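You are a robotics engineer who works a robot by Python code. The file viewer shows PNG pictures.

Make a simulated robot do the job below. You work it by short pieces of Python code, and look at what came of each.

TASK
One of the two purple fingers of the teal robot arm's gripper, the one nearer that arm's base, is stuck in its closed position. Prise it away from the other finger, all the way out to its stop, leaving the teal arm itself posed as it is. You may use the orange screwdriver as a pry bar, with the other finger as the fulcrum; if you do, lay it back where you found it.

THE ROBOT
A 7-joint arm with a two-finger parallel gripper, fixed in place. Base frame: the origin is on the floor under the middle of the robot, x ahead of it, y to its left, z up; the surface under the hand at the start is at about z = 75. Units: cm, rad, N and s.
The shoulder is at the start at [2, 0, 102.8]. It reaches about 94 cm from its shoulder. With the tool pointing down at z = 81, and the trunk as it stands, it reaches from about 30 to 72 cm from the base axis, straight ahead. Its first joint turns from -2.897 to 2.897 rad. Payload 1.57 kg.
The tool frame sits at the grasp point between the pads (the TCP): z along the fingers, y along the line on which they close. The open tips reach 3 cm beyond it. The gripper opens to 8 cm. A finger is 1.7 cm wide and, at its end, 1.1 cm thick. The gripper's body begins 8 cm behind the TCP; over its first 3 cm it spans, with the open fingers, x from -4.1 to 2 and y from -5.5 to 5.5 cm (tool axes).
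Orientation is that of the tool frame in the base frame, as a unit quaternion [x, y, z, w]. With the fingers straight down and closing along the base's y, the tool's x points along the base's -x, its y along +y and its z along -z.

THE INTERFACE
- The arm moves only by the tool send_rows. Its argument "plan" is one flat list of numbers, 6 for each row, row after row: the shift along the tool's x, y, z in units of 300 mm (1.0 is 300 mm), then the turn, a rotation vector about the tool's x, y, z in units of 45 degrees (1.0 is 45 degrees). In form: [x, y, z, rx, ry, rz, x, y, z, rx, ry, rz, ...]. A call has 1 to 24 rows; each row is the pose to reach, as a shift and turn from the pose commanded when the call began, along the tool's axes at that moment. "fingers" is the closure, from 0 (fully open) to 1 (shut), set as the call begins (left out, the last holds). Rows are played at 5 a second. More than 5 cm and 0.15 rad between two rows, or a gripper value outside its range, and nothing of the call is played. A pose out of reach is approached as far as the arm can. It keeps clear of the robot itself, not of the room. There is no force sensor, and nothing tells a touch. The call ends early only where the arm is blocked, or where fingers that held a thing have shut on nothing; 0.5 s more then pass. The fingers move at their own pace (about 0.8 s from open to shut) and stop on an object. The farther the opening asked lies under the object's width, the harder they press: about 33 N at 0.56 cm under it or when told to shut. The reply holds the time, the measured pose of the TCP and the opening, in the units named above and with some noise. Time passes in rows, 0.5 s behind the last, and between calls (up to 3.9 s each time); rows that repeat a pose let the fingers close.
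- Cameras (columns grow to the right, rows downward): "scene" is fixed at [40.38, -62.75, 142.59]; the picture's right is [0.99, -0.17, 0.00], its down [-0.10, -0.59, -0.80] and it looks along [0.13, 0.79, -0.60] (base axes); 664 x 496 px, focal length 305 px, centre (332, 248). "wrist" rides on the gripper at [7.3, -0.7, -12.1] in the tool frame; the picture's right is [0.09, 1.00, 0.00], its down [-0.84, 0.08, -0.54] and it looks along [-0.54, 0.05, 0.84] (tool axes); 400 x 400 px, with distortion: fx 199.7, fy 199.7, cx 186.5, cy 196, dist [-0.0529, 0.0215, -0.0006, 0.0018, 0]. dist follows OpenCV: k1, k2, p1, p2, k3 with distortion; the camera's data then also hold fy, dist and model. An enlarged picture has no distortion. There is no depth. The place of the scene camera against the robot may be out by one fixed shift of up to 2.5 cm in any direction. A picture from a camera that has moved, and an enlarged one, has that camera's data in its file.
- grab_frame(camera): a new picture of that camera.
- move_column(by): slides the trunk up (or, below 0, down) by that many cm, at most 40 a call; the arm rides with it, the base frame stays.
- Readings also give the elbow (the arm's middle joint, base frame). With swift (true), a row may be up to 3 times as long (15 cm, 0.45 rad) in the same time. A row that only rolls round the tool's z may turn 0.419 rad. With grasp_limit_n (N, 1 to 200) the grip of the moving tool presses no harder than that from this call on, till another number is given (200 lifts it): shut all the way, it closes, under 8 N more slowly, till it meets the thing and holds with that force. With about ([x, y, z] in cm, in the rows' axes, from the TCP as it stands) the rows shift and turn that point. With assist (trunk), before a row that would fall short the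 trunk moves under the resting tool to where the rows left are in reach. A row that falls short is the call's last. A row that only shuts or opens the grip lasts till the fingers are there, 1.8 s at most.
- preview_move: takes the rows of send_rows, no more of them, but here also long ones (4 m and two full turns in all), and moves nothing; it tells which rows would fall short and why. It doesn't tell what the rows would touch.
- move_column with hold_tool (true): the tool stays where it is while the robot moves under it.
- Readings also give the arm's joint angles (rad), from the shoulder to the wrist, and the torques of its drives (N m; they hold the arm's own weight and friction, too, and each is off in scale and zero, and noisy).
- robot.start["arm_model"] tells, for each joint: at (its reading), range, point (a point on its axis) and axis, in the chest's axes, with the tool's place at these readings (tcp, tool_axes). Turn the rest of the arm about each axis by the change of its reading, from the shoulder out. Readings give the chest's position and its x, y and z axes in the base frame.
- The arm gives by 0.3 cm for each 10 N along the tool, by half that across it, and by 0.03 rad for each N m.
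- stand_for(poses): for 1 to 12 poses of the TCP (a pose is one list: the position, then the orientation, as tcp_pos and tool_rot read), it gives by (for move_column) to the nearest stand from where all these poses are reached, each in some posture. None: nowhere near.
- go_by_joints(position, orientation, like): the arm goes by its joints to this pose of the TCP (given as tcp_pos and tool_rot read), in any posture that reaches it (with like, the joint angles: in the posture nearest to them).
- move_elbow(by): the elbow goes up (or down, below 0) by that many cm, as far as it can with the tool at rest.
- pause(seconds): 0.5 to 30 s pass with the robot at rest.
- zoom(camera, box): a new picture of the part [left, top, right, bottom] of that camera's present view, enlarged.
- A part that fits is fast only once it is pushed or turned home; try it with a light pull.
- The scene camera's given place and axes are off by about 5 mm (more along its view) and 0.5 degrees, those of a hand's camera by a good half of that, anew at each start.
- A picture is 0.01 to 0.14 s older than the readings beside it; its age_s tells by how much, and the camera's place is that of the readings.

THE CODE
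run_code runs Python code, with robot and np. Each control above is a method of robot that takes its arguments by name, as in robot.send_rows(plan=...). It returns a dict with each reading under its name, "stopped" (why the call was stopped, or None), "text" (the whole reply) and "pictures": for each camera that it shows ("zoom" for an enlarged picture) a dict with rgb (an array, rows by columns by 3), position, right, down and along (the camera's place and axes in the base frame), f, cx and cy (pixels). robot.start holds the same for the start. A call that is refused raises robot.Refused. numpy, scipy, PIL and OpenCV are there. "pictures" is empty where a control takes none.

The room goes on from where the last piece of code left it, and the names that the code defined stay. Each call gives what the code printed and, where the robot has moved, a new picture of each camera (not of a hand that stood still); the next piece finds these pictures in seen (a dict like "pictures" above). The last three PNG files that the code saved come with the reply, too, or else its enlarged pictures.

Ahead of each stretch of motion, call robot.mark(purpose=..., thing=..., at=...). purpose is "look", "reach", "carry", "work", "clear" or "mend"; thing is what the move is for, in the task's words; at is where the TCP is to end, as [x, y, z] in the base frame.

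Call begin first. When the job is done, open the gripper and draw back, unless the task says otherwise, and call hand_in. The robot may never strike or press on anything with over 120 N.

Request:
begin()

```text
The code runs in /workdir/runs/start0.
time_s: 0.0
tcp_pos: [0.62, 41.72, 109.07]
tool_rot: [0.0, 1.0, 0.002, 0.0]
opening: 8.0
joint angles: [-0.794, 0.157, 0.904, 1.763, -0.129, 1.283, 1.73]
joint torques: [-0.92, -7.51, 1.72, -10.28, -0.07, -0.03, -0.07]
elbow: [5.5, 7.62, 137.9]
trunk travel left (down, up): [-4.3, 7.2]
chest position: [-0.14, -0.07, 102.81]
chest axes: [[1.0, 0.0, 0.0], [0.0, 1.0, 0.0], [0.0, 0.0, 1.0]]
at 0 s; pictures: scene, wrist
```

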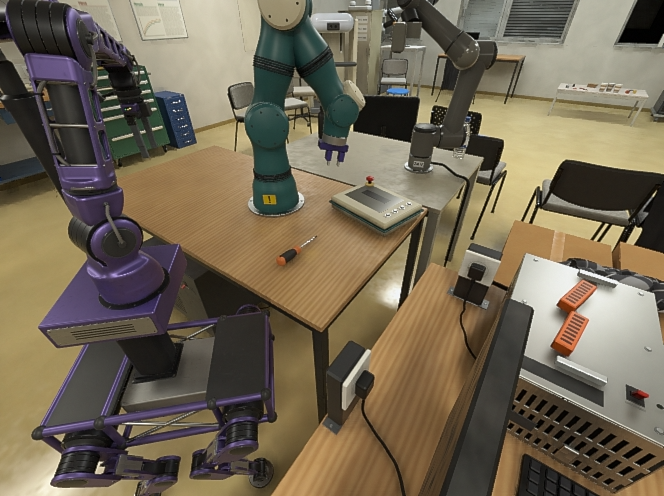

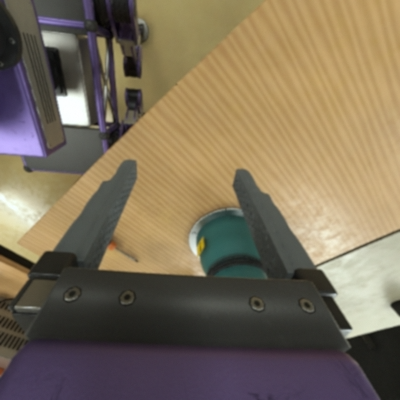

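```python
print(robot.start.keys())
print(robot.start['arm_model'])
for k,v in robot.start['pictures'].items():
    print(k,{a:b for a,b in v.items() if a!='rgb'})
from PIL import Image
z1=robot.zoom(camera='scene',box=[290,100,390,180])
z2=robot.zoom(camera='scene',box=[255,210,345,280])
z3=robot.zoom(camera='scene',box=[200,0,450,260])
print(z1['text'])
print({a:b for a,b in z1['pictures']['zoom'].items() if a!='rgb'}, z1['pictures']['zoom']['rgb'].shape)
```

```text
dict_keys(['stopped', 'text', 'time_s', 'tcp_pos', 'tool_rot', 'opening', 'joint angles', 'joint torques', 'elbow', 'trunk travel left (down, up)', 'chest position', 'chest axes', 'pictures', 'arm_model'])
{'at': [-0.79343, 0.15725, 0.90478, 1.76296, -0.12933, 1.28212, 1.72927], 'range': [[-2.86234, 2.86234], [-1.46608, 2.05949], [-2.56563, 2.56563], [0.03491, 2.56563], [-2.86234, 2.86234], [-2.00713, 2.00713], [-3.00197, 3.00197]], 'point': [[2.0, 0.0, -15.0], [2.0, 0.0, 0.0], [3.19, 1.21, 10.67], [5.48, 7.57, 35.21], [4.08, 19.25, 35.46], [0.49, 41.79, 28.71], [0.49, 41.8, 21.71]], 'axis': [[0.0, 0.0, -1.0], [-0.7128, 0.7014, 0.0], [0.1098, 0.1116, 0.9877], [-0.9851, -0.1201, 0.1231], [-0.1509, 0.947, -0.2836], [-0.9875, -0.1576, -0.0006], [0.0004, 0.0012, -1.0]], 'slides': [False, False, False, False, False, False, False], 'tcp': [0.5, 41.81, 6.21], 'tool_axes': [[-1.0, 0.0003, -0.0004], [0.0003, 1.0, 0.0012], [0.0004, 0.0012, -1.0]]}
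scene {'position': array([ 40.38, -62.75, 142.59]), 'right': array([ 0.9857, -0.1685,  0.    ]), 'down': array([-0.1013, -0.5927, -0.799 ]), 'along': array([ 0.1346,  0.7876, -0.6013]), 'f': 305.4, 'cx': 332.0, 'cy': 248.0, 'age_s': 0.079}
wrist {'position': array([ -6.71,  41.12, 121.02]), 'right': array([-0.0937,  0.9956,  0.0027]), 'down': array([0.8365, 0.0773, 0.5425]), 'along': array([ 0.54  ,  0.0531, -0.8401]), 'f': 199.7, 'cx': 186.5, 'cy': 196.0, 'fy': 199.7, 'dist': array([-0.0529,  0.0215, -0.0006,  0.0018,  0.    ]), 'model': 'radial', 'age_s': 0.028}
6.20 times; it has an f, cx and cy of its own
{'position': array([ 40.38, -62.75, 142.59]), 'right': array([ 0.9857, -0.1685,  0.    ]), 'down': array([-0.1013, -0.5927, -0.799 ]), 'along': array([ 0.1346,  0.7876, -0.6013]), 'f': 1893.6, 'cx': 282.4, 'cy': 917.6, 'age_s': 0.079} (496, 664, 3)
at 0 s; pictures: 002_zoom.png, 003_zoom.png, 004_zoom.png
```

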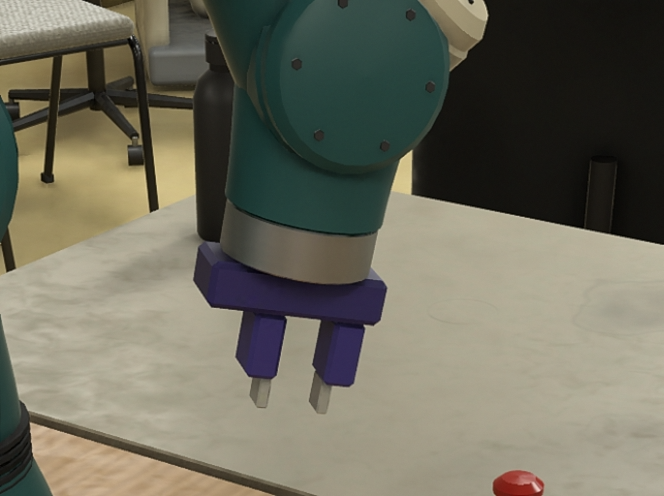

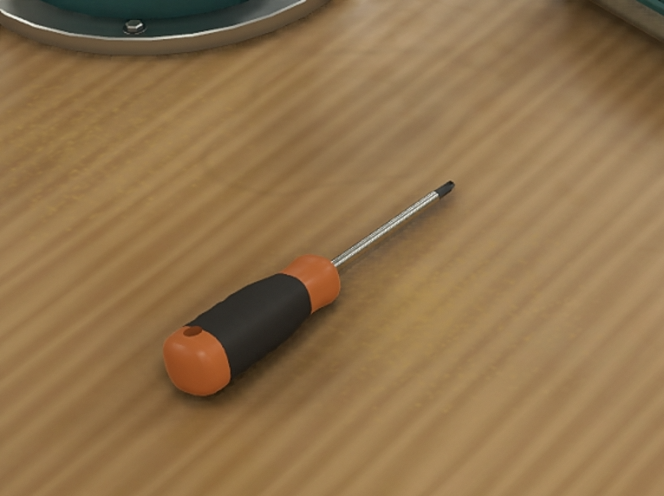

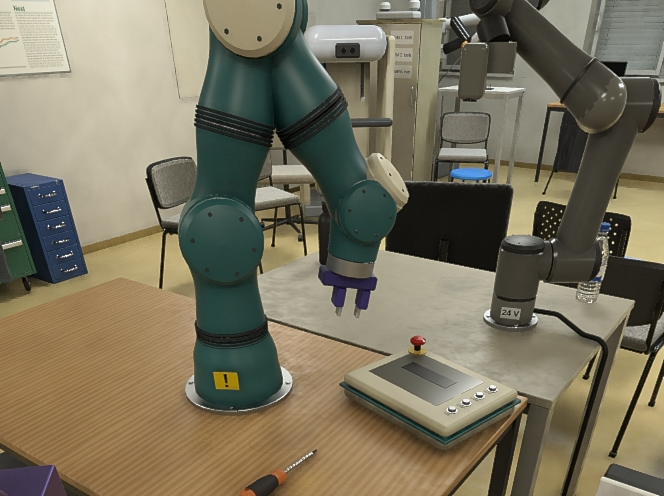

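```python
import cv2
from scipy.spatial.transform import Rotation as Rot
np.set_printoptions(precision=3,suppress=True)
def ray(p,u,v):
    if 'dist' in p and p.get('dist') is not None:
        K=np.array([[p['f'],0,p['cx']],[0,p.get('fy',p['f']),p['cy']],[0,0,1.]])
        x,y=cv2.undistortPoints(np.array([[[u,v]]],float),K,np.array(p['dist'])).ravel()
    else:
        x,y=(u-p['cx'])/p['f'],(v-p['cy'])/p['f']
    d=np.array(p['right'])*x+np.array(p['down'])*y+np.array(p['along'])
    return np.array(p['position']),d/np.linalg.norm(d)
def onz(p,u,v,z):
    o,d=ray(p,u,v); return o+d*(z-o[2])/d[2]
def proj(p,P):
    P=np.array(P,float)-np.array(p['position'])
    c=np.array([P@p['right'],P@p['down'],P@p['along']])
    x,y=c[0]/c[2],c[1]/c[2]
    if 'dist' in p and p.get('dist') is not None:
        k1,k2,p1,p2,k3=p['dist']; r2=x*x+y*y
        s=1+k1*r2+k2*r2*r2+k3*r2**3
        x,y=x*s+2*p1*x*y+p2*(r2+2*x*x), y*s+p1*(r2+2*y*y)+2*p2*x*y
    return np.array([p['cx']+p['f']*x,p['cy']+p.get('fy',p['f'])*y])
def tri(obs):
    A=np.zeros((3,3));b=np.zeros(3);L=[]
    for p,u,v in obs:
        o,d=ray(p,u,v);M=np.eye(3)-np.outer(d,d);A+=M;b+=M@o;L.append((M,o))
    X=np.linalg.solve(A,b)
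    return X,[np.linalg.norm(M@(X-o)) for M,o in L]
S0=robot.start['pictures']['scene'];W0=robot.start['pictures']['wrist']
Z1=z1['pictures']['zoom'];Z2=z2['pictures']['zoom'];Z3=z3['pictures']['zoom']
for n,uv in dict(near=(322,331),right=(427,209),far=(213,146)).items(): print(n,onz(S0,*uv,75))
print('sd tip',onz(Z2,453,185,75.5),'neck',onz(Z2,333,265,76.2),'butt',onz(Z2,188,367,76.5))
print('teal base',onz(Z3,186,385,75.5),onz(Z3,293,380,75.5),onz(Z3,240,410,75.5))
for z in (85,90,95,100,105): print(z,onz(Z1,261,406,z),onz(Z1,321,412,z))
w1=robot.zoom(camera='wrist',box=[80,215,160,285])
w2=robot.zoom(camera='wrist',box=[170,190,280,290])
z4=robot.zoom(camera='scene',box=[0,0,220,260])
```

```text
near [ 46.557 -10.554  75.   ]
right [101.863  47.025  75.   ]
far [ -3.202 149.697  75.   ]
sd tip [51.017 33.608 75.5  ] neck [43.922 26.516 76.2  ] butt [36.355 19.136 76.5  ]
teal base [23.663 66.168 75.5  ] [49.183 64.371 75.5  ] [36.115 52.234 75.5  ]
85 [62.916 79.142 85.   ] [67.358 77.144 85.   ]
90 [60.96  66.823 90.   ] [65.016 64.999 90.   ]
95 [59.003 54.503 95.   ] [62.673 52.853 95.   ]
100 [ 57.047  42.184 100.   ] [ 60.331  40.707 100.   ]
105 [ 55.09   29.865 105.   ] [ 57.989  28.562 105.   ]
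at 0 s; pictures: 005_zoom.png, 006_zoom.png, 007_zoom.png
```

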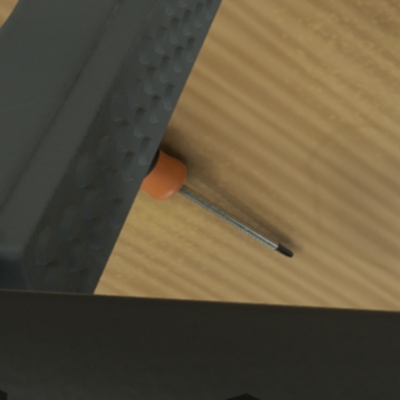

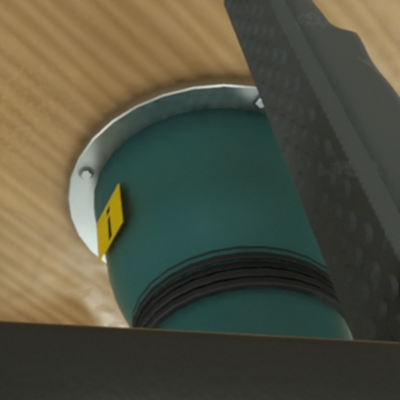

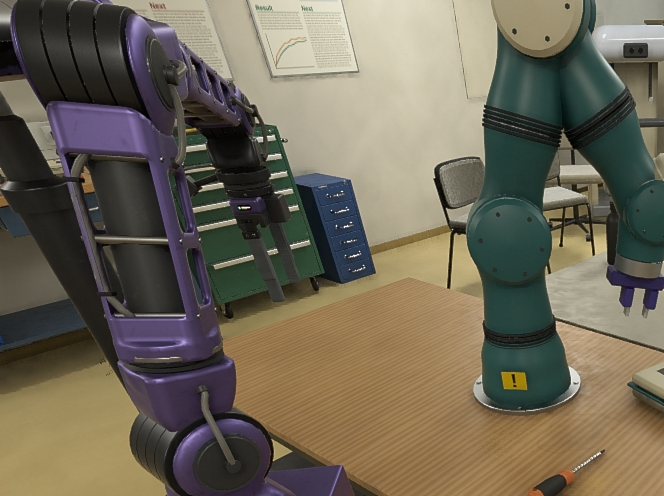

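```python
W1=w1['pictures']['zoom'];W2=w2['pictures']['zoom']
print(tri([(Z2,453,185),(W1,293,255)]))
print(tri([(Z2,333,265),(W1,181,189)]))
print(onz(W1,293,255,75.5),onz(W1,181,189,76.2))
print('corner',onz(W0,18,243,75))
z5=robot.zoom(camera='scene',box=[105,90,185,170])
Z5=z5['pictures']['zoom']
for P in ([0.62,41.72-4.5,106.07],[0.62,41.72+4.5,106.07],[0.62,41.72,109.07]): print(proj(Z5,P))
z6=robot.zoom(camera='scene',box=[310,130,360,172])
Z6=z6['pictures']['zoom']
```

```text
(array([50.274, 30.369, 77.102]), [np.float64(0.6797348361582136), np.float64(0.6797348361582198)])
(array([43.395, 23.587, 77.809]), [np.float64(0.6219281282645823), np.float64(0.6219281282645719)])
[51.311 29.811 75.5  ] [44.38  22.821 76.2  ]
corner [ 46.795 -10.572  75.   ]
[378.479 462.327]
[427.46  399.512]
[383.64  372.825]
at 0 s; pictures: 008_zoom.png, 009_zoom.png
```

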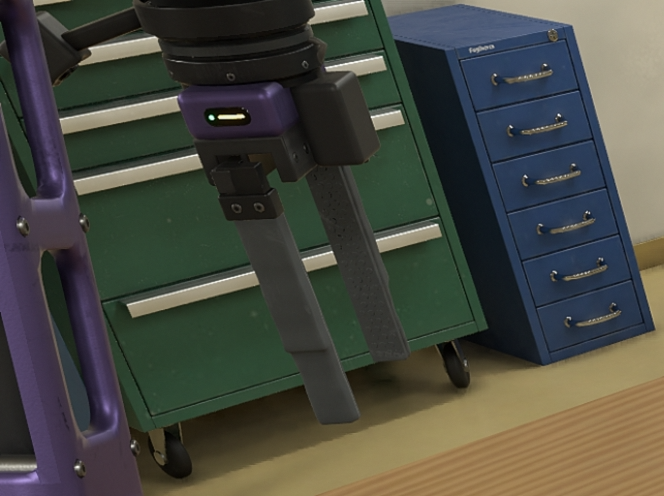

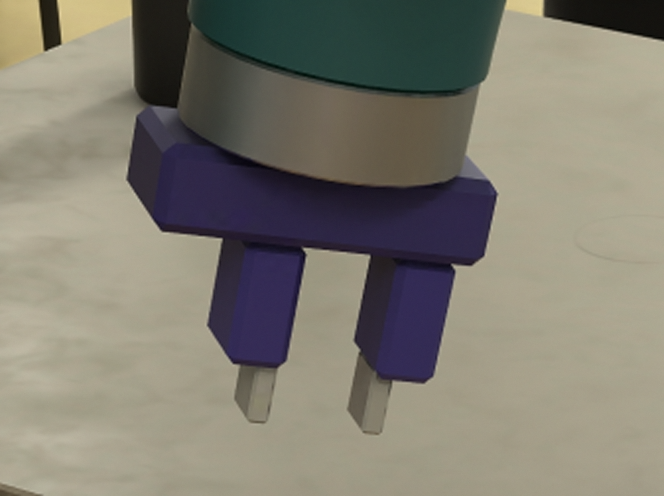

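```python
z7=robot.zoom(camera='scene',box=[225,95,345,220]);Z7=z7['pictures']['zoom']
z8=robot.zoom(camera='scene',box=[235,0,385,112]);Z8=z8['pictures']['zoom']
z9=robot.zoom(camera='scene',box=[285,70,400,172]);Z9=z9['pictures']['zoom']
```

```text
at 0 s; pictures: 010_zoom.png, 011_zoom.png, 012_zoom.png
```

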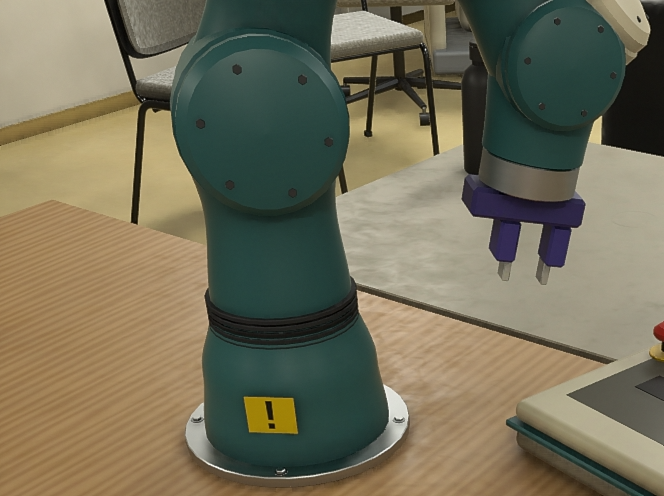

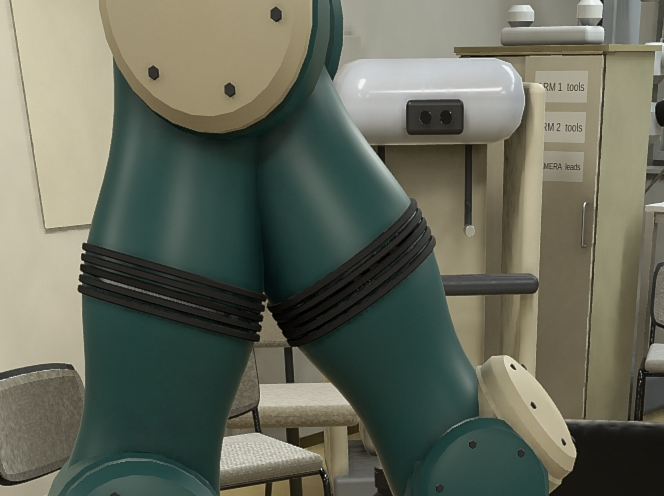

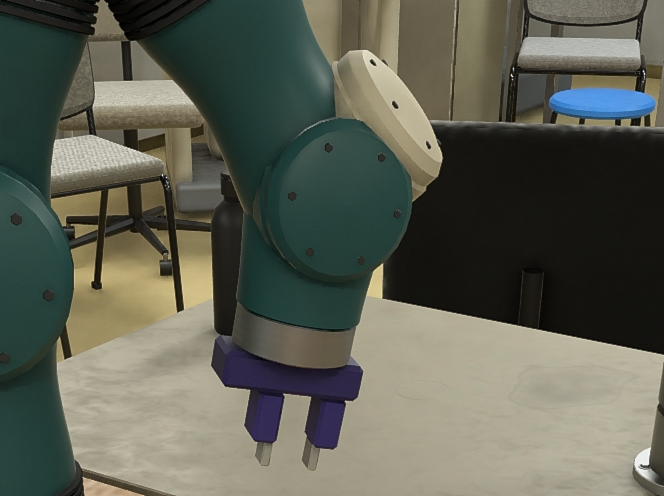

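```python
from scipy.optimize import least_squares
def hexfit(p,pts,dist):
    o,d=ray(p,*np.mean(pts,0))
    res=[]
    for yaw0 in (-0.5,0.0,0.5):
        def f(x):
            yaw,r,ph,du,dv=x
            c=o+d*dist+p['right']*du+p['down']*dv
            a=np.array([np.cos(yaw),np.sin(yaw),0]);b=np.array([0,0,1.])
            return np.concatenate([proj(p,c+r*(np.cos(ph-i*np.pi/3)*a+np.sin(ph-i*np.pi/3)*b))-pts[i] for i in range(6)])
        s=least_squares(f,[yaw0,5,2.1,0,0]);res.append((np.degrees(s.x[0]),s.x[1],np.degrees(s.x[2]),np.sqrt(s.cost*2/12)))
    return np.array(res)
print(hexfit(Z7,np.array([(236.5,69),(302.5,79.5),(328.5,142),(293,193),(230,185),(201,124)]),118))
print(hexfit(Z9,np.array([(328.5,147.5),(381,157.5),(397.5,215),(361.5,260.5),(310,252.5),(292.5,196)]),125))
# offset estimate of scene camera
def shifted(p,s):
    q=dict(p);q['position']=np.array(p['position'])+s;return q
def f(x):
    s=x[:3];r=[]
    r+=list((proj(shifted(Z5,s),[0.62,41.72-4.3,106.07])-[339,420])/19)
    r+=list((proj(shifted(Z5,s),[0.62,41.72+4.1,106.07])-[392,358])/19)
    r+=list(onz(shifted(Z2,s),453,185,76.3)[:2]-onz(W1,293,255,76.3)[:2])
    r+=list(onz(shifted(Z2,s),333,265,76.3)[:2]-onz(W1,181,189,76.3)[:2])
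    return np.array(r)
s=least_squares(f,[0,0,0]);print(s.x,s.fun);SH=s.x
print('bolts',[onz(shifted(Z7,SH),*uv,76.5) for uv in [(197,420),(281,471),(399,420)]], onz(W2,86,173,76.5),onz(W2,261,103,76.5))
for z in (85,87,89,91,93,95): print(z,onz(shifted(Z1,SH),261,406,z),onz(shifted(Z1,SH),321,412,z))
```

```text
[[  4.493   5.672 108.529   0.597]
 [  4.493   5.672 108.529   0.597]
 [  4.493   5.672 108.529   0.597]]
[[  4.318   4.324 108.739   0.811]
 [  4.318   4.324 108.739   0.811]
 [  4.318   4.324 108.739   0.811]]
[ 0.36   1.215 -2.924] [ 0.234 -0.363  0.048 -0.108  0.495 -0.535 -0.145  0.802]
bolts [array([26.037, 60.556, 76.5  ]), array([34.913, 48.009, 76.5  ]), array([47.75 , 56.844, 76.5  ])] [35.08  47.389 76.5  ] [26.393 60.286 76.5  ]
85 [62.132 73.152 85.   ] [66.348 71.256 85.   ]
87 [61.349 68.224 87.   ] [65.411 66.398 87.   ]
89 [60.567 63.297 89.   ] [64.474 61.54  89.   ]
91 [59.784 58.369 91.   ] [63.537 56.681 91.   ]
93 [59.002 53.441 93.   ] [62.601 51.823 93.   ]
95 [58.219 48.514 95.   ] [61.664 46.965 95.   ]
at 0 s; pictures: none, as the robot has not moved
```

```python
AM=robot.start['arm_model']
q0=np.array(AM['at']);PT=np.array(AM['point']);AX=np.array(AM['axis']);AX/=np.linalg.norm(AX,axis=1)[:,None];RG=np.array(AM['range'])
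TA=np.array(AM['tool_axes']).T
def fk(q,chest=np.array([0,0,102.81])):
    R=np.eye(3);t=np.zeros(3);pts=[]
    for i in range(7):
        pts.append(R@PT[i]+t+chest)
        Ri=Rot.from_rotvec(AX[i]*(q[i]-q0[i])).as_matrix()
        t=R@(PT[i]-Ri@PT[i])+t;R=R@Ri
    return R@np.array(AM['tcp'])+t+chest,R@TA,np.array(pts)
def ik(P,R,qi,chest=np.array([0,0,102.81]),w=0.02):
    def f(q):
        p,r,_=fk(q,chest)
        return np.concatenate([p-P,30*Rot.from_matrix(r@R.T).as_rotvec(),w*(q-qi)])
    s=least_squares(f,np.clip(qi,RG[:,0]+1e-3,RG[:,1]-1e-3),bounds=(RG[:,0],RG[:,1]))
    return s.x,np.linalg.norm(s.fun[:6])
def toolR(yaw,pitch,roll=0):
    # yaw: heading of tool z (deg), pitch: down (deg); roll 0: camera on top
    y,p=np.radians([yaw,pitch])
    z=np.array([np.cos(y)*np.cos(p),np.sin(y)*np.cos(p),-np.sin(p)])
    x=np.array([np.cos(y)*np.sin(p),np.sin(y)*np.sin(p),np.cos(p)])
    return np.c_[x,np.cross(z,x),z]@Rot.from_euler('z',roll,degrees=True).as_matrix()
print(np.linalg.norm(PT[3]-PT[1]),np.linalg.norm(PT[5]-PT[3]))
for P in ([62,58.5,93],[62,54,94],[63,45,93]):
  for yaw in (94,85,75):
    for roll in (0,180):
        R=toolR(yaw,0,roll);q,e=ik(np.array(P),R,q0)
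        print(P,yaw,roll,q,round(e,2))
    print(robot.stand_for(poses=[list(P)+list(Rot.from_matrix(toolR(yaw,0,0)).as_quat())])['text'])
```

```text
36.18230783131447 35.18747646535625
[62, 58.5, 93] 94 0 [-0.451  1.648  0.924  0.202  0.744  1.027  1.341] 0.54
[62, 58.5, 93] 94 180 [-0.515  1.609  0.164  0.202 -1.616 -1.097  1.303] 0.54
by: None
[62, 58.5, 93] 85 0 [-0.209  1.645  1.357  0.714  0.412  0.593  1.216] 0.0
[62, 58.5, 93] 85 180 [-0.47   1.372  0.249  0.715 -1.439 -0.933  0.941] 0.0
by: None
[62, 58.5, 93] 75 0 [-0.115  1.771  1.634  0.967  0.06   0.235  1.303] 0.0
[62, 58.5, 93] 75 180 [-0.413  1.278  0.403  0.968 -1.236 -0.755  0.609] 0.0
by: 0.0
[62, 54, 94] 94 0 [-0.179  1.598  1.234  0.629  0.446  0.877  1.286] 0.0
[62, 54, 94] 94 180 [-0.423  1.391  0.163  0.631 -1.539 -1.158  1.085] 0.0
by: None
[62, 54, 94] 85 0 [-0.043  1.625  1.382  0.932  0.387  0.539  1.205] 0.0
[62, 54, 94] 85 180 [-0.344  1.27   0.351  0.933 -1.49  -0.95   0.838] 0.0
by: 0.0
[62, 54, 94] 75 0 [0.03  1.763 1.615 1.14  0.005 0.203 1.369] 0.0
[62, 54, 94] 75 180 [-0.297  1.2    0.459  1.14  -1.255 -0.79   0.543] 0.0
by: 0.0
[63, 45, 93] 94 0 [0.062 1.557 1.186 0.886 0.501 0.891 1.2  ] 0.0
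[63, 45, 93] 94 180 [-0.229  1.296  0.275  0.887 -1.652 -1.227  0.951] 0.0
by: 0.0
[63, 45, 93] 85 0 [0.178 1.611 1.341 1.121 0.417 0.583 1.156] 0.0
[63, 45, 93] 85 180 [-0.154  1.213  0.407  1.122 -1.569 -1.033  0.759] 0.0
by: 0.0
[63, 45, 93] 75 0 [0.256 1.767 1.56  1.311 0.046 0.255 1.331] 0.0
[63, 45, 93] 75 180 [-0.104  1.156  0.498  1.311 -1.349 -0.88   0.507] 0.0
by: 0.0
at 0 s; pictures: scene, wrist
```

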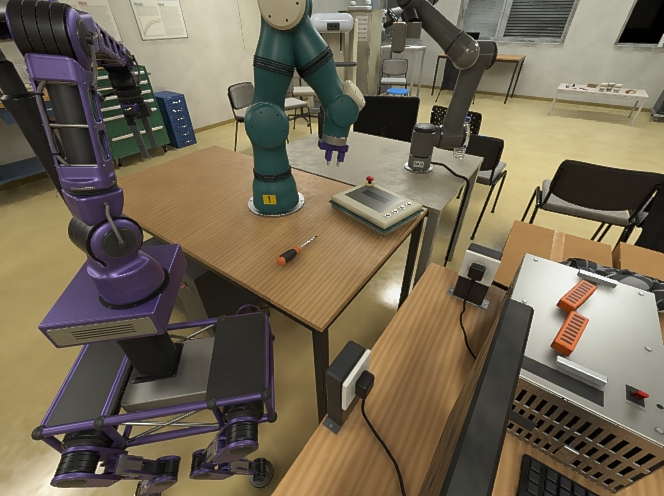

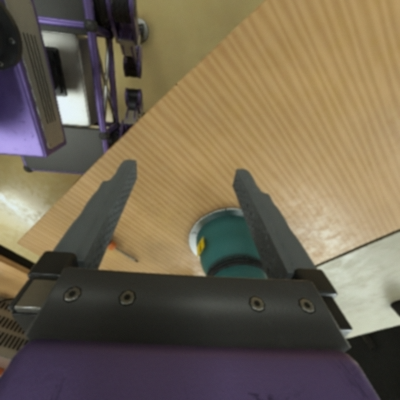

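```python
import os,glob
def zavg(cam,box,n=5):
    ims=[];
    for i in range(n):
        p=robot.zoom(camera=cam,box=box)['pictures']['zoom'];ims.append(p['rgb'].astype(float))
    p=dict(p);p['rgb']=np.mean(ims,0);return p
def show(p,name,crop=None,s=2,gamma=0.7,grid=None,pts=None,lines=None):
    im=np.array(p['rgb'],float)
    x0,y0=0,0
    if crop: x0,y0,x1,y1=crop;im=im[y0:y1,x0:x1]
    im=(255*(np.clip(im,0,255)/255)**gamma).astype(np.uint8)
    im=cv2.resize(im,None,fx=s,fy=s,interpolation=cv2.INTER_CUBIC)
    T=lambda u,v:(int(round(((u-x0+0.5)*s-0.5)*16)),int(round(((v-y0+0.5)*s-0.5)*16)))
    if grid:
        for u in range((x0//grid+1)*grid,x0+int(im.shape[1]/s),grid):
            a=T(u,0)[0]//16;cv2.line(im,(a,0),(a,8),(255,255,0),1);cv2.putText(im,str(u),(a-12,20),0,0.4,(255,255,0),1)
        for v in range((y0//grid+1)*grid,y0+int(im.shape[0]/s),grid):
            a=T(0,v)[1]//16;cv2.line(im,(0,a),(8,a),(255,255,0),1);cv2.putText(im,str(v),(10,a+4),0,0.4,(255,255,0),1)
    if pts is not None:
        for u,v in pts: cv2.circle(im,T(u,v),40,(255,0,0),1,cv2.LINE_AA,4)
    if lines is not None:
        for l in lines: cv2.line(im,T(*l[0]),T(*l[1]),l[2] if len(l)>2 else (0,255,0),1,cv2.LINE_AA,4)
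    Image.fromarray(im).save(name)
G0=zavg('scene',[312,132,360,168],6)
show(G0,'g0.png',crop=[80,60,520,460],s=2.5,gamma=0.55,grid=20)
print(G0['f'],G0['cx'],G0['cy'])
```

```text
4208.1 276.9 1598.2
at 0 s; pictures: g0.png
```

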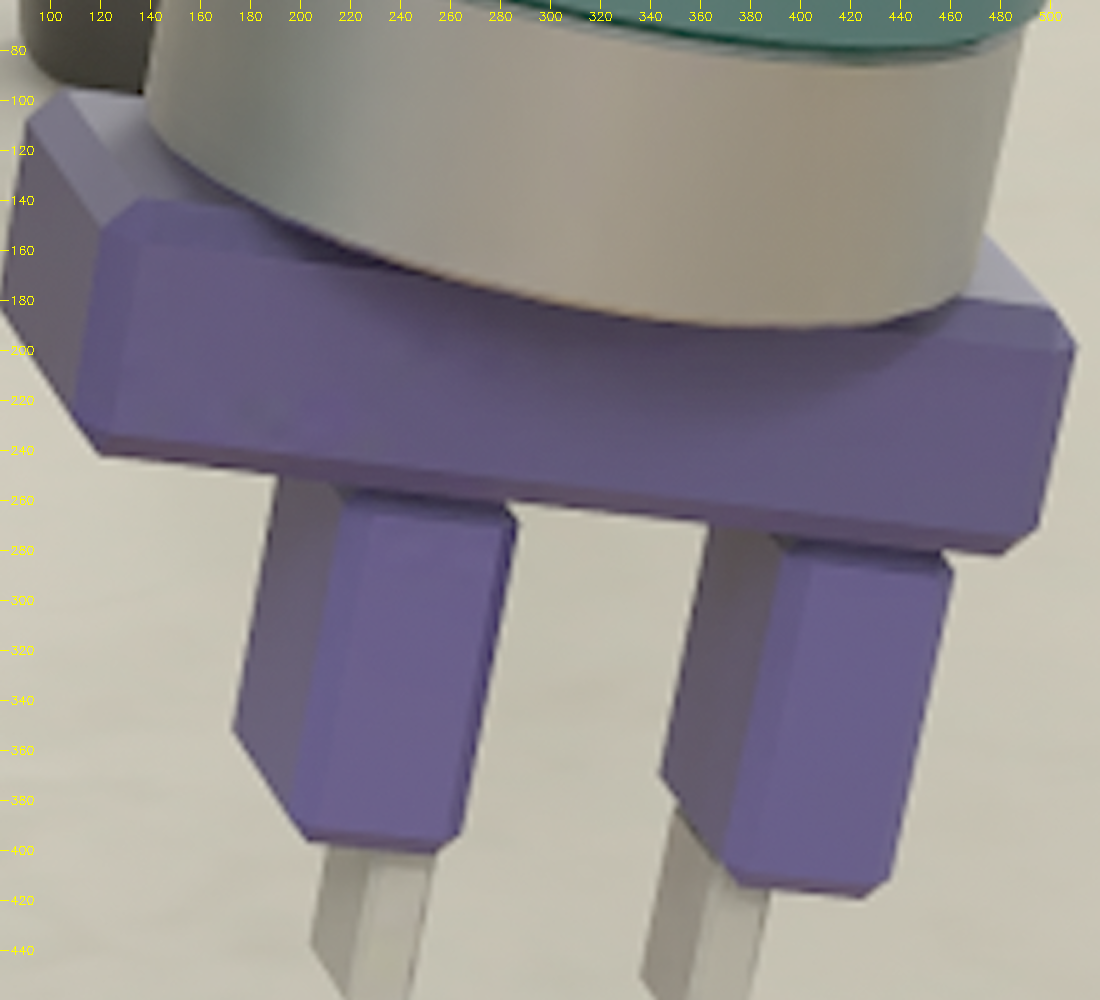

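```python
def d2p(uv,crop,s): return (np.array(uv,float)+0.5)/s-0.5+np.array(crop[:2])
names=['L','D','H','k','aL','aR','w','d','h','m','t']
def mpts(g):
    L,D,H,k,aL,aR,w,d,h,m,t=g
    P={}
    def box(n,x0,x1,D,z0,z1,k):
        for sx,X in (('l',x0),('r',x1)):
            ix=k if sx=='l' else -k
            for sy,Y in (('f',-D),('b',D)):
                iy=k if sy=='f' else -k
                for sz,Z in (('d',z0),('u',z1)):
                    iz=k if sz=='d' else -k
                    P[n+'x'+sx+sy+sz]=np.array([X,Y+iy,Z+iz]);P[n+'y'+sx+sy+sz]=np.array([X+ix,Y,Z+iz]);P[n+'z'+sx+sy+sz]=np.array([X+ix,Y+iy,Z])
    box('B',-L,L,D,0,H,k);box('L',aL-w,aL,d,-h,-t,m);box('R',aR,aR+w,d,-h,-t,m)
    return P
o0=dict(Bxlfu=(101,230),Bxlfd=(75,420),Bxlbu=(27,120),Bxlbd=(0,308),Bzlfu=(139,198),Bzlbu=(64,89),Bzrfu=(1049,305),Bylfu=(143,245),Bylfd=(114,435),Bzlfd=(101,455),Bzrfd=(1000,555),Bxrfu=(1076,345),Bxrfd=(1039,527),
 Lxlbd=(232,730),Lxlfd=(292,817),Lzlfd=(309,841),Lzrfd=(436,853),Lxrfd=(461,833),Lxrfu=(518,521),
 Rxlbd=(659,775),Rxlfd=(722,862),Rzlfd=(738,886),Rzrfd=(863,898),Rxrfd=(889,879),Rxrfu=(954,571))
o0={k:d2p(v,[80,60],2.5) for k,v in o0.items()}
G0s=shifted(G0,SH)
for Y in (50,55,60):
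    def f(x):
        C=np.array([x[0],Y,x[1]]);R=Rot.from_euler('ZYX',x[2:5]).as_matrix();P=mpts(x[5:])
        return np.concatenate([proj(G0s,C+R@P[k])-v for k,v in o0.items()])
    s=least_squares(f,[61,97,0.1,0,0,5.5,2,3,.4,-.6,2.2,2,1.5,4,.3,0.1])
    print(Y,s.x[:2],np.degrees(s.x[2:5]),dict(zip(names,s.x[5:].round(2).tolist())),np.sqrt(np.mean(s.fun**2)))
```

```text
50 [ 60.022 100.535] [ 3.654 10.759 -1.24 ] {'L': 5.39, 'D': 2.33, 'H': 2.7, 'k': 0.36, 'aL': -0.23, 'aR': 2.77, 'w': 1.95, 'd': 1.67, 'h': 4.04, 'm': 0.25, 't': 0.11} 0.4687680989115842
55 [60.886 98.781] [ 3.654 10.759 -1.24 ] {'L': 5.64, 'D': 2.43, 'H': 2.82, 'k': 0.38, 'aL': -0.24, 'aR': 2.89, 'w': 2.03, 'd': 1.74, 'h': 4.22, 'm': 0.26, 't': 0.11} 0.4687680989116011
60 [61.751 97.027] [ 3.654 10.759 -1.24 ] {'L': 5.88, 'D': 2.54, 'H': 2.94, 'k': 0.39, 'aL': -0.25, 'aR': 3.02, 'w': 2.12, 'd': 1.82, 'h': 4.4, 'm': 0.27, 't': 0.12} 0.46876809891165583
at 0 s; pictures: none, as the robot has not moved
```

```python
CP=np.array(robot.start['tcp_pos'],float);CR=Rot.from_quat(robot.start['tool_rot']).as_matrix()
def rows(poses,P0=None,R0=None):
    P0=CP if P0 is None else P0;R0=CR if R0 is None else R0
    out=[]
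    for P,R in poses:
        out+=list(R0.T@(np.array(P)-P0)/30)+list(Rot.from_matrix(R0.T@R).as_rotvec()/(np.pi/4))
    return [float(v) for v in out]
for Y,Z in ((58,95),(55,96),(52,97)):
  for yaw in (94,88,82):
    R=toolR(yaw,0,11)
    P=np.array([62.5,Y,Z])
    r=robot.preview_move(plan=rows([([48,32,101],toolR(75,20,10)),(P-12*R[:,2],R),(P,R)]))
    print(Y,yaw,r['text'])
print(toolR(94,0,11))
```

```text
58 94 would fall short: row 3 (row 3: the arm is stretched; short by 1.1 cm and 0.0 rad; no clear posture reaches the last pose from here; it does with the tool turned by [0.297, 0.017, -0.436] rad about the base axes; with assist the robot looks for a place from which the rows are in reach)
58 88 every row is in reach
58 82 every row is in reach
55 94 every row is in reach
55 88 every row is in reach
55 82 every row is in reach
52 94 every row is in reach
52 88 every row is in reach
52 82 every row is in reach
[[ 0.19   0.979 -0.07 ]
 [ 0.013  0.068  0.998]
 [ 0.982 -0.191  0.   ]]
at 0 s; pictures: scene, wrist
```

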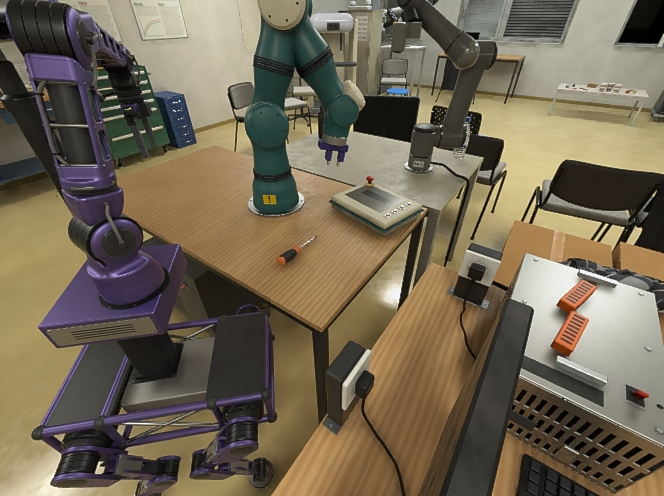

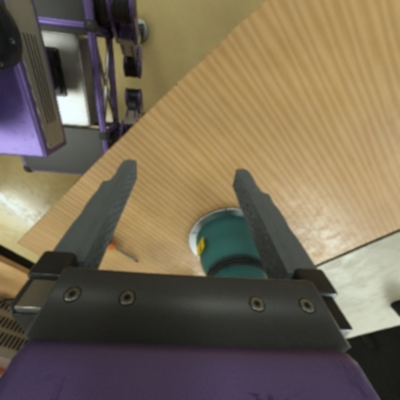

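```python
def ease(t,a=0.25):
    # trapezoid velocity profile
    v=1/(1-a)
    if t<a: return v*t*t/(2*a)
    if t>1-a: return 1-v*(1-t)**2/(2*a)
    return v*(t-a/2)
def slerp(R0,R1,s): return R0@Rot.from_rotvec(s*Rot.from_matrix(R0.T@R1).as_rotvec()).as_matrix()
P1=np.array([54,31,99.]);R1=toolR(76,8,9)
ctrl=np.array([40,26,104.])
N=20;path=[]
for i in range(1,N+1):
    s=ease(i/N,0.2)
    path.append(((1-s)**2*CP+2*s*(1-s)*ctrl+s*s*P1,slerp(CR,R1,s)))
q=q0.copy();pp,rr=CP,CR
for P,R in path:
    q,e=ik(P,R,q);_,_,pts=fk(q)
    print(P,'step',round(np.linalg.norm(P-pp),2),round(Rot.from_matrix(rr.T@R).magnitude(),3),'wrist',pts[5].round(0),'elb',pts[3].round(0),q.round(2),'clr',round(np.linalg.norm((P+3*R[:,2])[:2]-[37,58.6]),1));pp,rr=P,R
print(robot.preview_move(plan=rows(path))['text'])
def wcam(P,R):
    c=dict(W0);c['position']=P+R@np.array([7.3,-0.7,-12.1])
    R00=Rot.from_quat(robot.start['tool_rot']).as_matrix()
    for k in ('right','down','along'): c[k]=R@R00.T@W0[k]
    return c
print(proj(wcam(P1,R1),[62,58,96]))
```

```text
[  1.234  41.476 108.991] step 0.67 0.018 wrist [  1.  41. 131.] elb [  5.   7. 138.] [-0.76  0.13  0.9   1.78 -0.1   1.26  1.7 ] clr 39.7
[  3.056  40.758 108.753] step 1.97 0.053 wrist [  4.  40. 131.] elb [  4.   5. 139.] [-0.7   0.08  0.86  1.83 -0.03  1.22  1.62] clr 38.4
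[  6.032  39.612 108.357] step 3.21 0.089 wrist [  8.  38. 131.] elb [  3.   4. 139.] [-0.63  0.    0.79  1.9   0.09  1.16  1.5 ] clr 36.4
[ 10.068  38.114 107.804] step 4.34 0.125 wrist [ 13.  34. 130.] elb [  1.   2. 139.] [-0.56 -0.06  0.68  1.98  0.23  1.1   1.34] clr 33.8
[ 14.495  36.553 107.171] step 4.74 0.143 wrist [ 18.  31. 129.] elb [  1.   2. 139.] [-0.48 -0.08  0.57  2.04  0.37  1.05  1.19] clr 31.3
[ 18.724  35.155 106.539] step 4.5 0.143 wrist [ 23.  27. 127.] elb [  2.   2. 139.] [-0.41 -0.06  0.48  2.07  0.49  1.03  1.06] clr 29.3
[ 22.754  33.918 105.908] step 4.26 0.143 wrist [ 28.  24. 126.] elb [  4.   2. 139.] [-0.34 -0.02  0.4   2.08  0.6   1.02  0.95] clr 27.7
[ 26.586  32.844 105.277] step 4.03 0.143 wrist [ 32.  21. 124.] elb [  6.   2. 139.] [-0.27  0.04  0.35  2.08  0.7   1.03  0.86] clr 26.6
[ 30.22   31.931 104.647] step 3.8 0.143 wrist [ 36.  18. 122.] elb [  9.   3. 138.] [-0.21  0.11  0.3   2.06  0.8   1.04  0.79] clr 26.0
[ 33.655  31.18  104.017] step 3.57 0.143 wrist [ 39.  16. 120.] elb [ 12.   3. 138.] [-0.16  0.18  0.27  2.04  0.9   1.05  0.74] clr 25.7
[ 36.892  30.591 103.388] step 3.35 0.143 wrist [ 41.  14. 117.] elb [ 14.   2. 137.] [-0.11  0.26  0.25  2.01  1.    1.07  0.72] clr 25.8
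[ 39.931  30.164 102.76 ] step 3.13 0.143 wrist [ 44.  12. 115.] elb [ 17.   2. 136.] [-0.07  0.33  0.24  1.98  1.09  1.08  0.7 ] clr 26.1
[ 42.771  29.898 102.132] step 2.92 0.143 wrist [ 45.  10. 113.] elb [ 19.   1. 135.] [-0.03  0.4   0.24  1.95  1.19  1.09  0.69] clr 26.6
[ 45.414  29.795 101.504] step 2.72 0.143 wrist [ 47.   9. 111.] elb [ 21.   1. 133.] [-0.    0.47  0.24  1.93  1.29  1.09  0.7 ] clr 27.3
[ 47.858  29.853 100.877] step 2.52 0.143 wrist [ 48.   9. 108.] elb [ 23.   0. 132.] [0.02 0.53 0.25 1.91 1.4  1.09 0.7 ] clr 28.1
[ 50.103  30.074 100.251] step 2.34 0.143 wrist [ 48.   8. 106.] elb [ 25.   0. 131.] [0.04 0.58 0.27 1.9  1.52 1.08 0.7 ] clr 28.9
[51.906 30.399 99.703] step 1.91 0.125 wrist [ 49.   9. 104.] elb [ 26.  -0. 130.] [0.04 0.63 0.29 1.89 1.62 1.07 0.7 ] clr 29.6
[53.1   30.708 99.313] step 1.29 0.089 wrist [ 49.   9. 103.] elb [ 27.  -0. 129.] [0.05 0.66 0.3  1.89 1.7  1.06 0.69] clr 30.1
[53.78  30.923 99.078] step 0.75 0.053 wrist [ 49.   9. 102.] elb [ 27.  -0. 129.] [0.05 0.68 0.31 1.89 1.76 1.06 0.69] clr 30.3
[54. 31. 99.] step 0.25 0.018 wrist [ 49.   9. 102.] elb [ 27.  -0. 129.] [0.05 0.68 0.31 1.89 1.77 1.05 0.69] clr 30.4
every row is in reach
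[193.104 108.094]
at 0 s; pictures: scene, wrist
```

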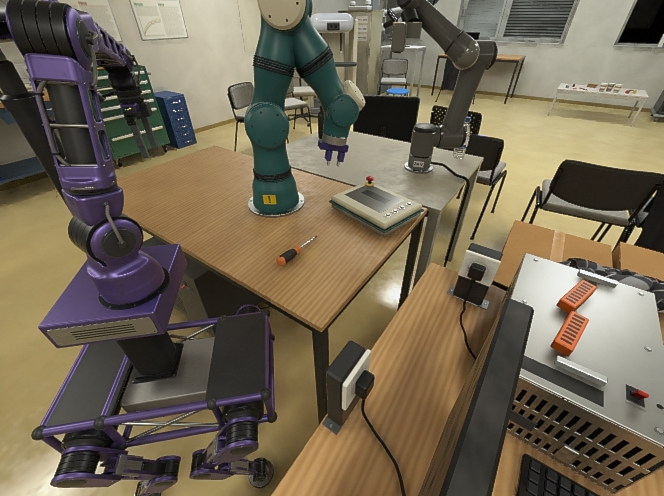

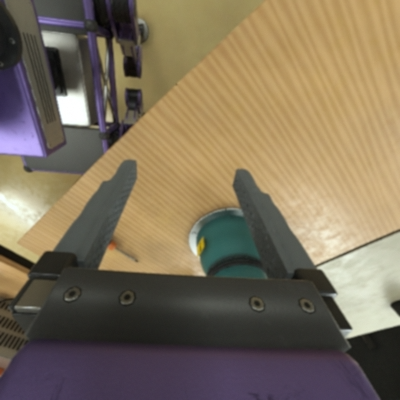

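```python
P1=np.array([51,31,99.]);R1=toolR(74,10,8)
ctrl=np.array([36,26,104.])
N=20;path=[]
for i in range(1,N+1):
    s=ease(i/N,0.2)
    path.append(((1-s)**2*CP+2*s*(1-s)*ctrl+s*s*P1,slerp(CR,R1,s)))
LOG=[]
def go(path,**kw):
    global CP,CR
    r=robot.send_rows(plan=rows(path),**kw)
    LOG.append(r)
    print(r['text'])
    if r['stopped'] is None:
        CP,CR=np.array(path[-1][0],float),path[-1][1]
    else:
        CP=np.array(r['tcp_pos'],float);CR=Rot.from_quat(r['tool_rot']).as_matrix()
    Rm=Rot.from_quat(r['tool_rot']).as_matrix()
    print('err(tool axes)',CR.T@(np.array(r['tcp_pos'])-CP),Rot.from_matrix(CR.T@Rm).as_rotvec())
    return r
robot.mark(purpose='reach',thing="stuck purple finger of the teal arm's gripper",at=P1.tolist())
r1=go(path,fingers=1.0)
```

```text
time_s: 5.2
tcp_pos: [50.89, 31.16, 99.1]
tool_rot: [0.644, 0.417, 0.484, -0.42]
opening: 0.0
joint angles: [0.756, 1.396, 1.463, 2.021, -0.031, 0.044, 1.847]
joint torques: [-0.9, -13.59, 7.79, -2.11, 0.08, -0.25, -0.05]
elbow: [30.26, -21.76, 108.64]
joints allow a turn about the tool's z of: [2.443, -6.109]
trunk travel left (down, up): [-4.3, 7.2]
chest position: [-0.15, -0.06, 102.83]
chest axes: [[1.0, 0.0, 0.0002], [0.0, 1.0, -0.0001], [-0.0002, 0.0001, 1.0]]
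err(tool axes) [ 0.098 -0.165  0.104] [-0.003 -0.004  0.001]
at 5 s; pictures: scene, wrist
```

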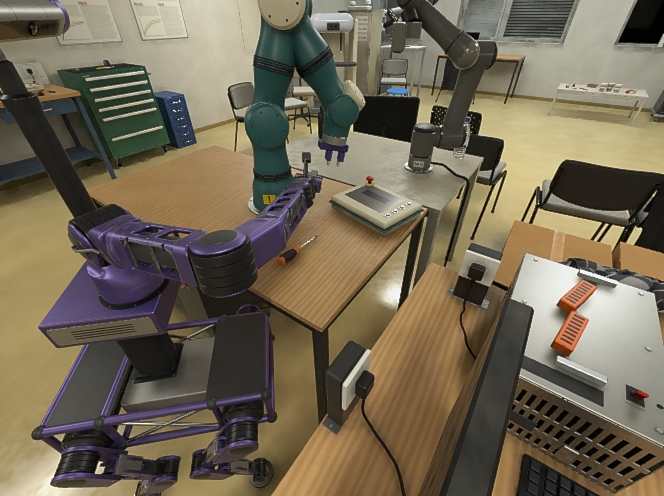

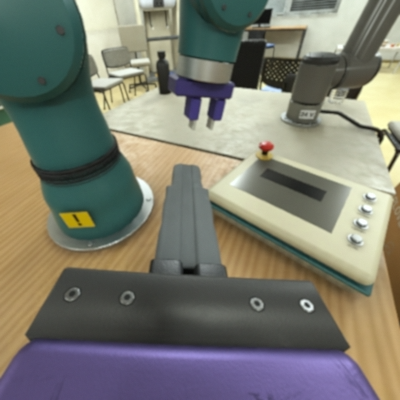

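```python
WF1=seen['wrist']
G1=zavg('wrist',[163,60,241,138],6)
show(G1,'g1.png',s=2.5,gamma=0.6,grid=20)
F1=zavg('wrist',[150,150,226,226],4)
show(F1,'f1.png',s=2,gamma=0.7,grid=20)
S1=zavg('scene',[280,145,350,205],4)
show(S1,'s1.png',s=1.5,gamma=0.7,grid=20)
```

```text
at 5 s; pictures: g1.png, f1.png, s1.png
```

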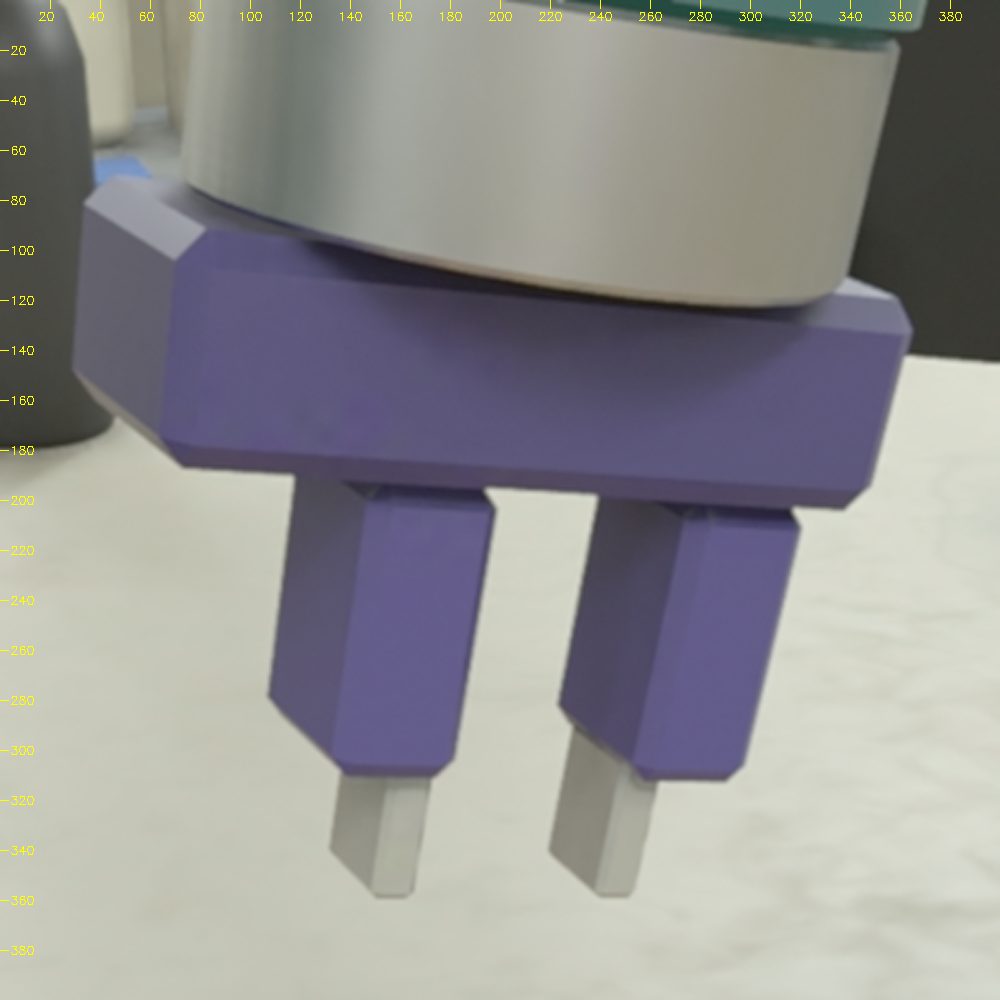

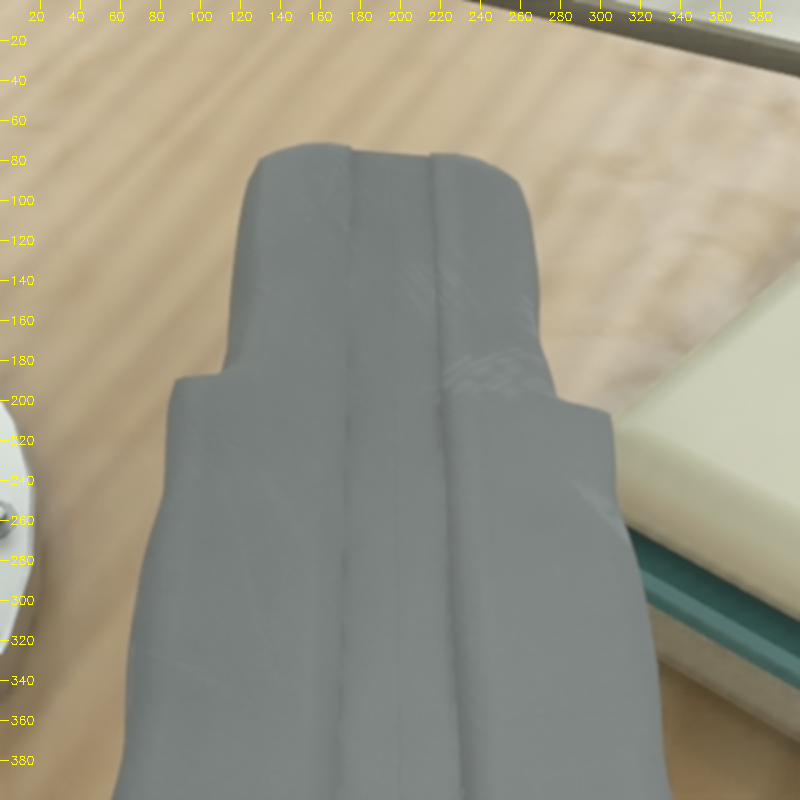

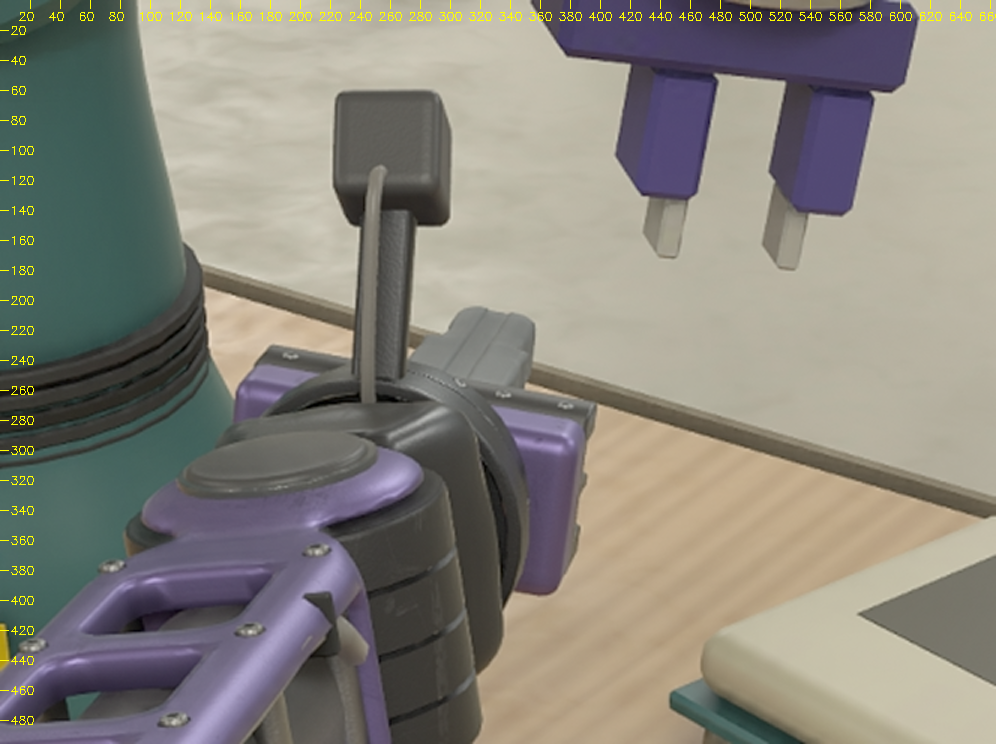

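```python
o1=dict(Bxlfu=(177,262),Bxlfd=(160,434),Bxlbu=(84,204),Bxlbd=(73,369),Bzlfu=(207,229),Bzlbu=(115,174),Bzrfu=(897,296),Bzlfd=(184,466),Bzrfd=(843,510),Bxrfu=(911,330),Bxrfd=(871,485),
 Lxlbd=(268,696),Lxlfd=(328,757),Lzlfd=(346,776),Lzrfd=(434,776),Lxrfd=(454,758),Lxrfu=(496,509),
 Rxlbd=(558,706),Rxlfd=(632,763),Rzlfd=(646,781),Rzrfd=(726,780),Rxrfd=(745,764),Rxrfu=(801,527))
o1={k:d2p(v,[0,0],2.5) for k,v in o1.items()}
def fit(views,x0):
    def f(x):
        C=x[:3];R=Rot.from_euler('ZYX',x[3:6]).as_matrix();P=mpts(x[6:17]);sh=x[17:20]
        r=[np.concatenate([proj(shifted(G0,sh),C+R@P[k])-v for k,v in o0.items()])/0.8,(sh-SH)/1.2]
        for p,o in views: r.append(np.concatenate([proj(p,C+R@P[k])-v for k,v in o.items()])/0.6)
        return np.concatenate(r)
    s=least_squares(f,x0)
    print('C',s.x[:3],'ypr',np.degrees(s.x[3:6]),dict(zip(names,s.x[6:17].round(2).tolist())),'sh',s.x[17:],np.sqrt(np.mean(s.fun**2)))
    print('sd',np.sqrt(np.diag(np.linalg.inv(s.jac.T@s.jac)))[:6])
    return s.x
X=fit([(G1,o1)],np.r_[61,55,98.8,0.06,0.19,0,5.64,2.43,2.82,.38,-.24,2.89,2.03,1.74,4.22,.26,.11,SH])
Pm=np.array(r1['tcp_pos']);Rm=Rot.from_quat(r1['tool_rot']).as_matrix()
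def ontool(p,uv,Pm,Rm,x=0.85):
    o,d=ray(p,*uv);o=Rm.T@(o-Pm);d=Rm.T@d;return o+d*(x-o[0])/d[0]
for uv in [(262,158),(390,153),(518,180),(240,215),(532,225),(228,330),(540,330),(222,373),(556,397),(176,380),(611,414),(400,700)]:
    print(uv,ontool(F1,d2p(uv,[0,0],2),Pm,Rm))
print('tip in scene',(proj(shifted(S1,X[17:]),Pm+Rm@[0.85,0,3])+.5)*1.5)
```

```text
C [62.236 60.107 96.484] ypr [ 4.804 11.372 -0.173] {'L': 5.93, 'D': 2.41, 'H': 2.95, 'k': 0.4, 'aL': -0.21, 'aR': 3.11, 'w': 2.15, 'd': 1.71, 'h': 4.45, 'm': 0.28, 't': 0.13} sh [ 0.795  1.016 -3.356] 1.155172575972131
sd [0.189 0.537 0.164 0.004 0.001 0.004]
(262, 158) [ 0.85  -0.887  2.467]
(390, 153) [0.85  0.073 2.758]
(518, 180) [0.85  1.037 2.462]
(240, 215) [ 0.85  -0.992  1.464]
(532, 225) [0.85  1.098 1.701]
(228, 330) [ 0.85  -0.969 -0.225]
(540, 330) [0.85  1.058 0.117]
(222, 373) [ 0.85  -0.971 -0.778]
(556, 397) [ 0.85   1.105 -0.745]
(176, 380) [ 0.85  -1.243 -0.907]
(611, 414) [ 0.85   1.436 -0.9  ]
(400, 700) [ 0.85   0.114 -3.858]
tip in scene [498.816 299.817]
at 5 s; pictures: none, as the robot has not moved
```

```python
def gframe(X): return X[:3],Rot.from_euler('ZYX',X[3:6]).as_matrix()
def gpose(X,a,b,c,dyaw,pitch):
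    # pose whose tip centre (3 cm beyond TCP) is at (a,b,c) of the teal gripper frame
    C,Rg=gframe(X);R=Rg@toolR(90+dyaw,pitch,0)
    return C+Rg@np.array([a,b,c])-3*R[:,2],R
qn=np.array(r1['joint angles'])
for b in (0.3,0.8,1.3):
  for dy in (-4,-6,-8,-10):
    for pit in (6,):
        P,R=gpose(X,1.6,b,-2.3,dy,pit)
        t=robot.preview_move(plan=rows([gpose(X,1.6,-4.2,-2.3,dy,pit),(P,R)]))['text']
        q,e=ik(P,R,qn,chest=np.array(r1['chest position']))
        print(b,dy,pit,P,q.round(2),t[:90])
```

```text
0.3 -4 6 [63.432 57.516 94.271] [-0.42  1.62  1.28  0.2   0.2   0.98  1.72] would fall short: row 2 (row 2: the arm is stretched; short by 0.6 cm and 0.0 rad; no clea
0.3 -6 6 [63.33  57.516 94.291] [-0.34  1.64  1.47  0.36 -0.02  0.87  1.75] every row is in reach
0.3 -8 6 [63.228 57.521 94.311] [-0.27  1.62  1.47  0.53 -0.03  0.74  1.77] every row is in reach
0.3 -10 6 [63.126 57.528 94.332] [-0.22  1.61  1.46  0.64 -0.03  0.64  1.78] every row is in reach
0.8 -4 6 [63.39  58.014 94.269] [-0.43  1.62  1.26  0.2   0.22  0.97  1.71] would fall short: row 2 (row 2: the arm is stretched; short by 1.0 cm and 0.0 rad; no clea
0.8 -6 6 [63.288 58.015 94.289] [-0.41  1.64  1.48  0.23 -0.01  0.92  1.75] every row is in reach
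0.8 -8 6 [63.186 58.019 94.31 ] [-0.29  1.63  1.47  0.49 -0.02  0.75  1.77] every row is in reach
0.8 -10 6 [63.084 58.027 94.33 ] [-0.24  1.62  1.46  0.61 -0.03  0.65  1.78] every row is in reach
1.3 -4 6 [63.348 58.512 94.268] [-0.43  1.62  1.25  0.2   0.24  0.96  1.71] would fall short: row 2 (row 2: the arm is stretched; short by 1.4 cm and 0.0 rad; no clea
1.3 -6 6 [63.245 58.513 94.288] [-0.43  1.63  1.39  0.2   0.08  0.93  1.74] every row is in reach
1.3 -8 6 [63.143 58.517 94.308] [-0.32  1.63  1.47  0.45 -0.02  0.77  1.77] every row is in reach
1.3 -10 6 [63.042 58.525 94.329] [-0.26  1.62  1.46  0.58 -0.03  0.66  1.78] every row is in reach
at 5 s; pictures: scene, wrist
```

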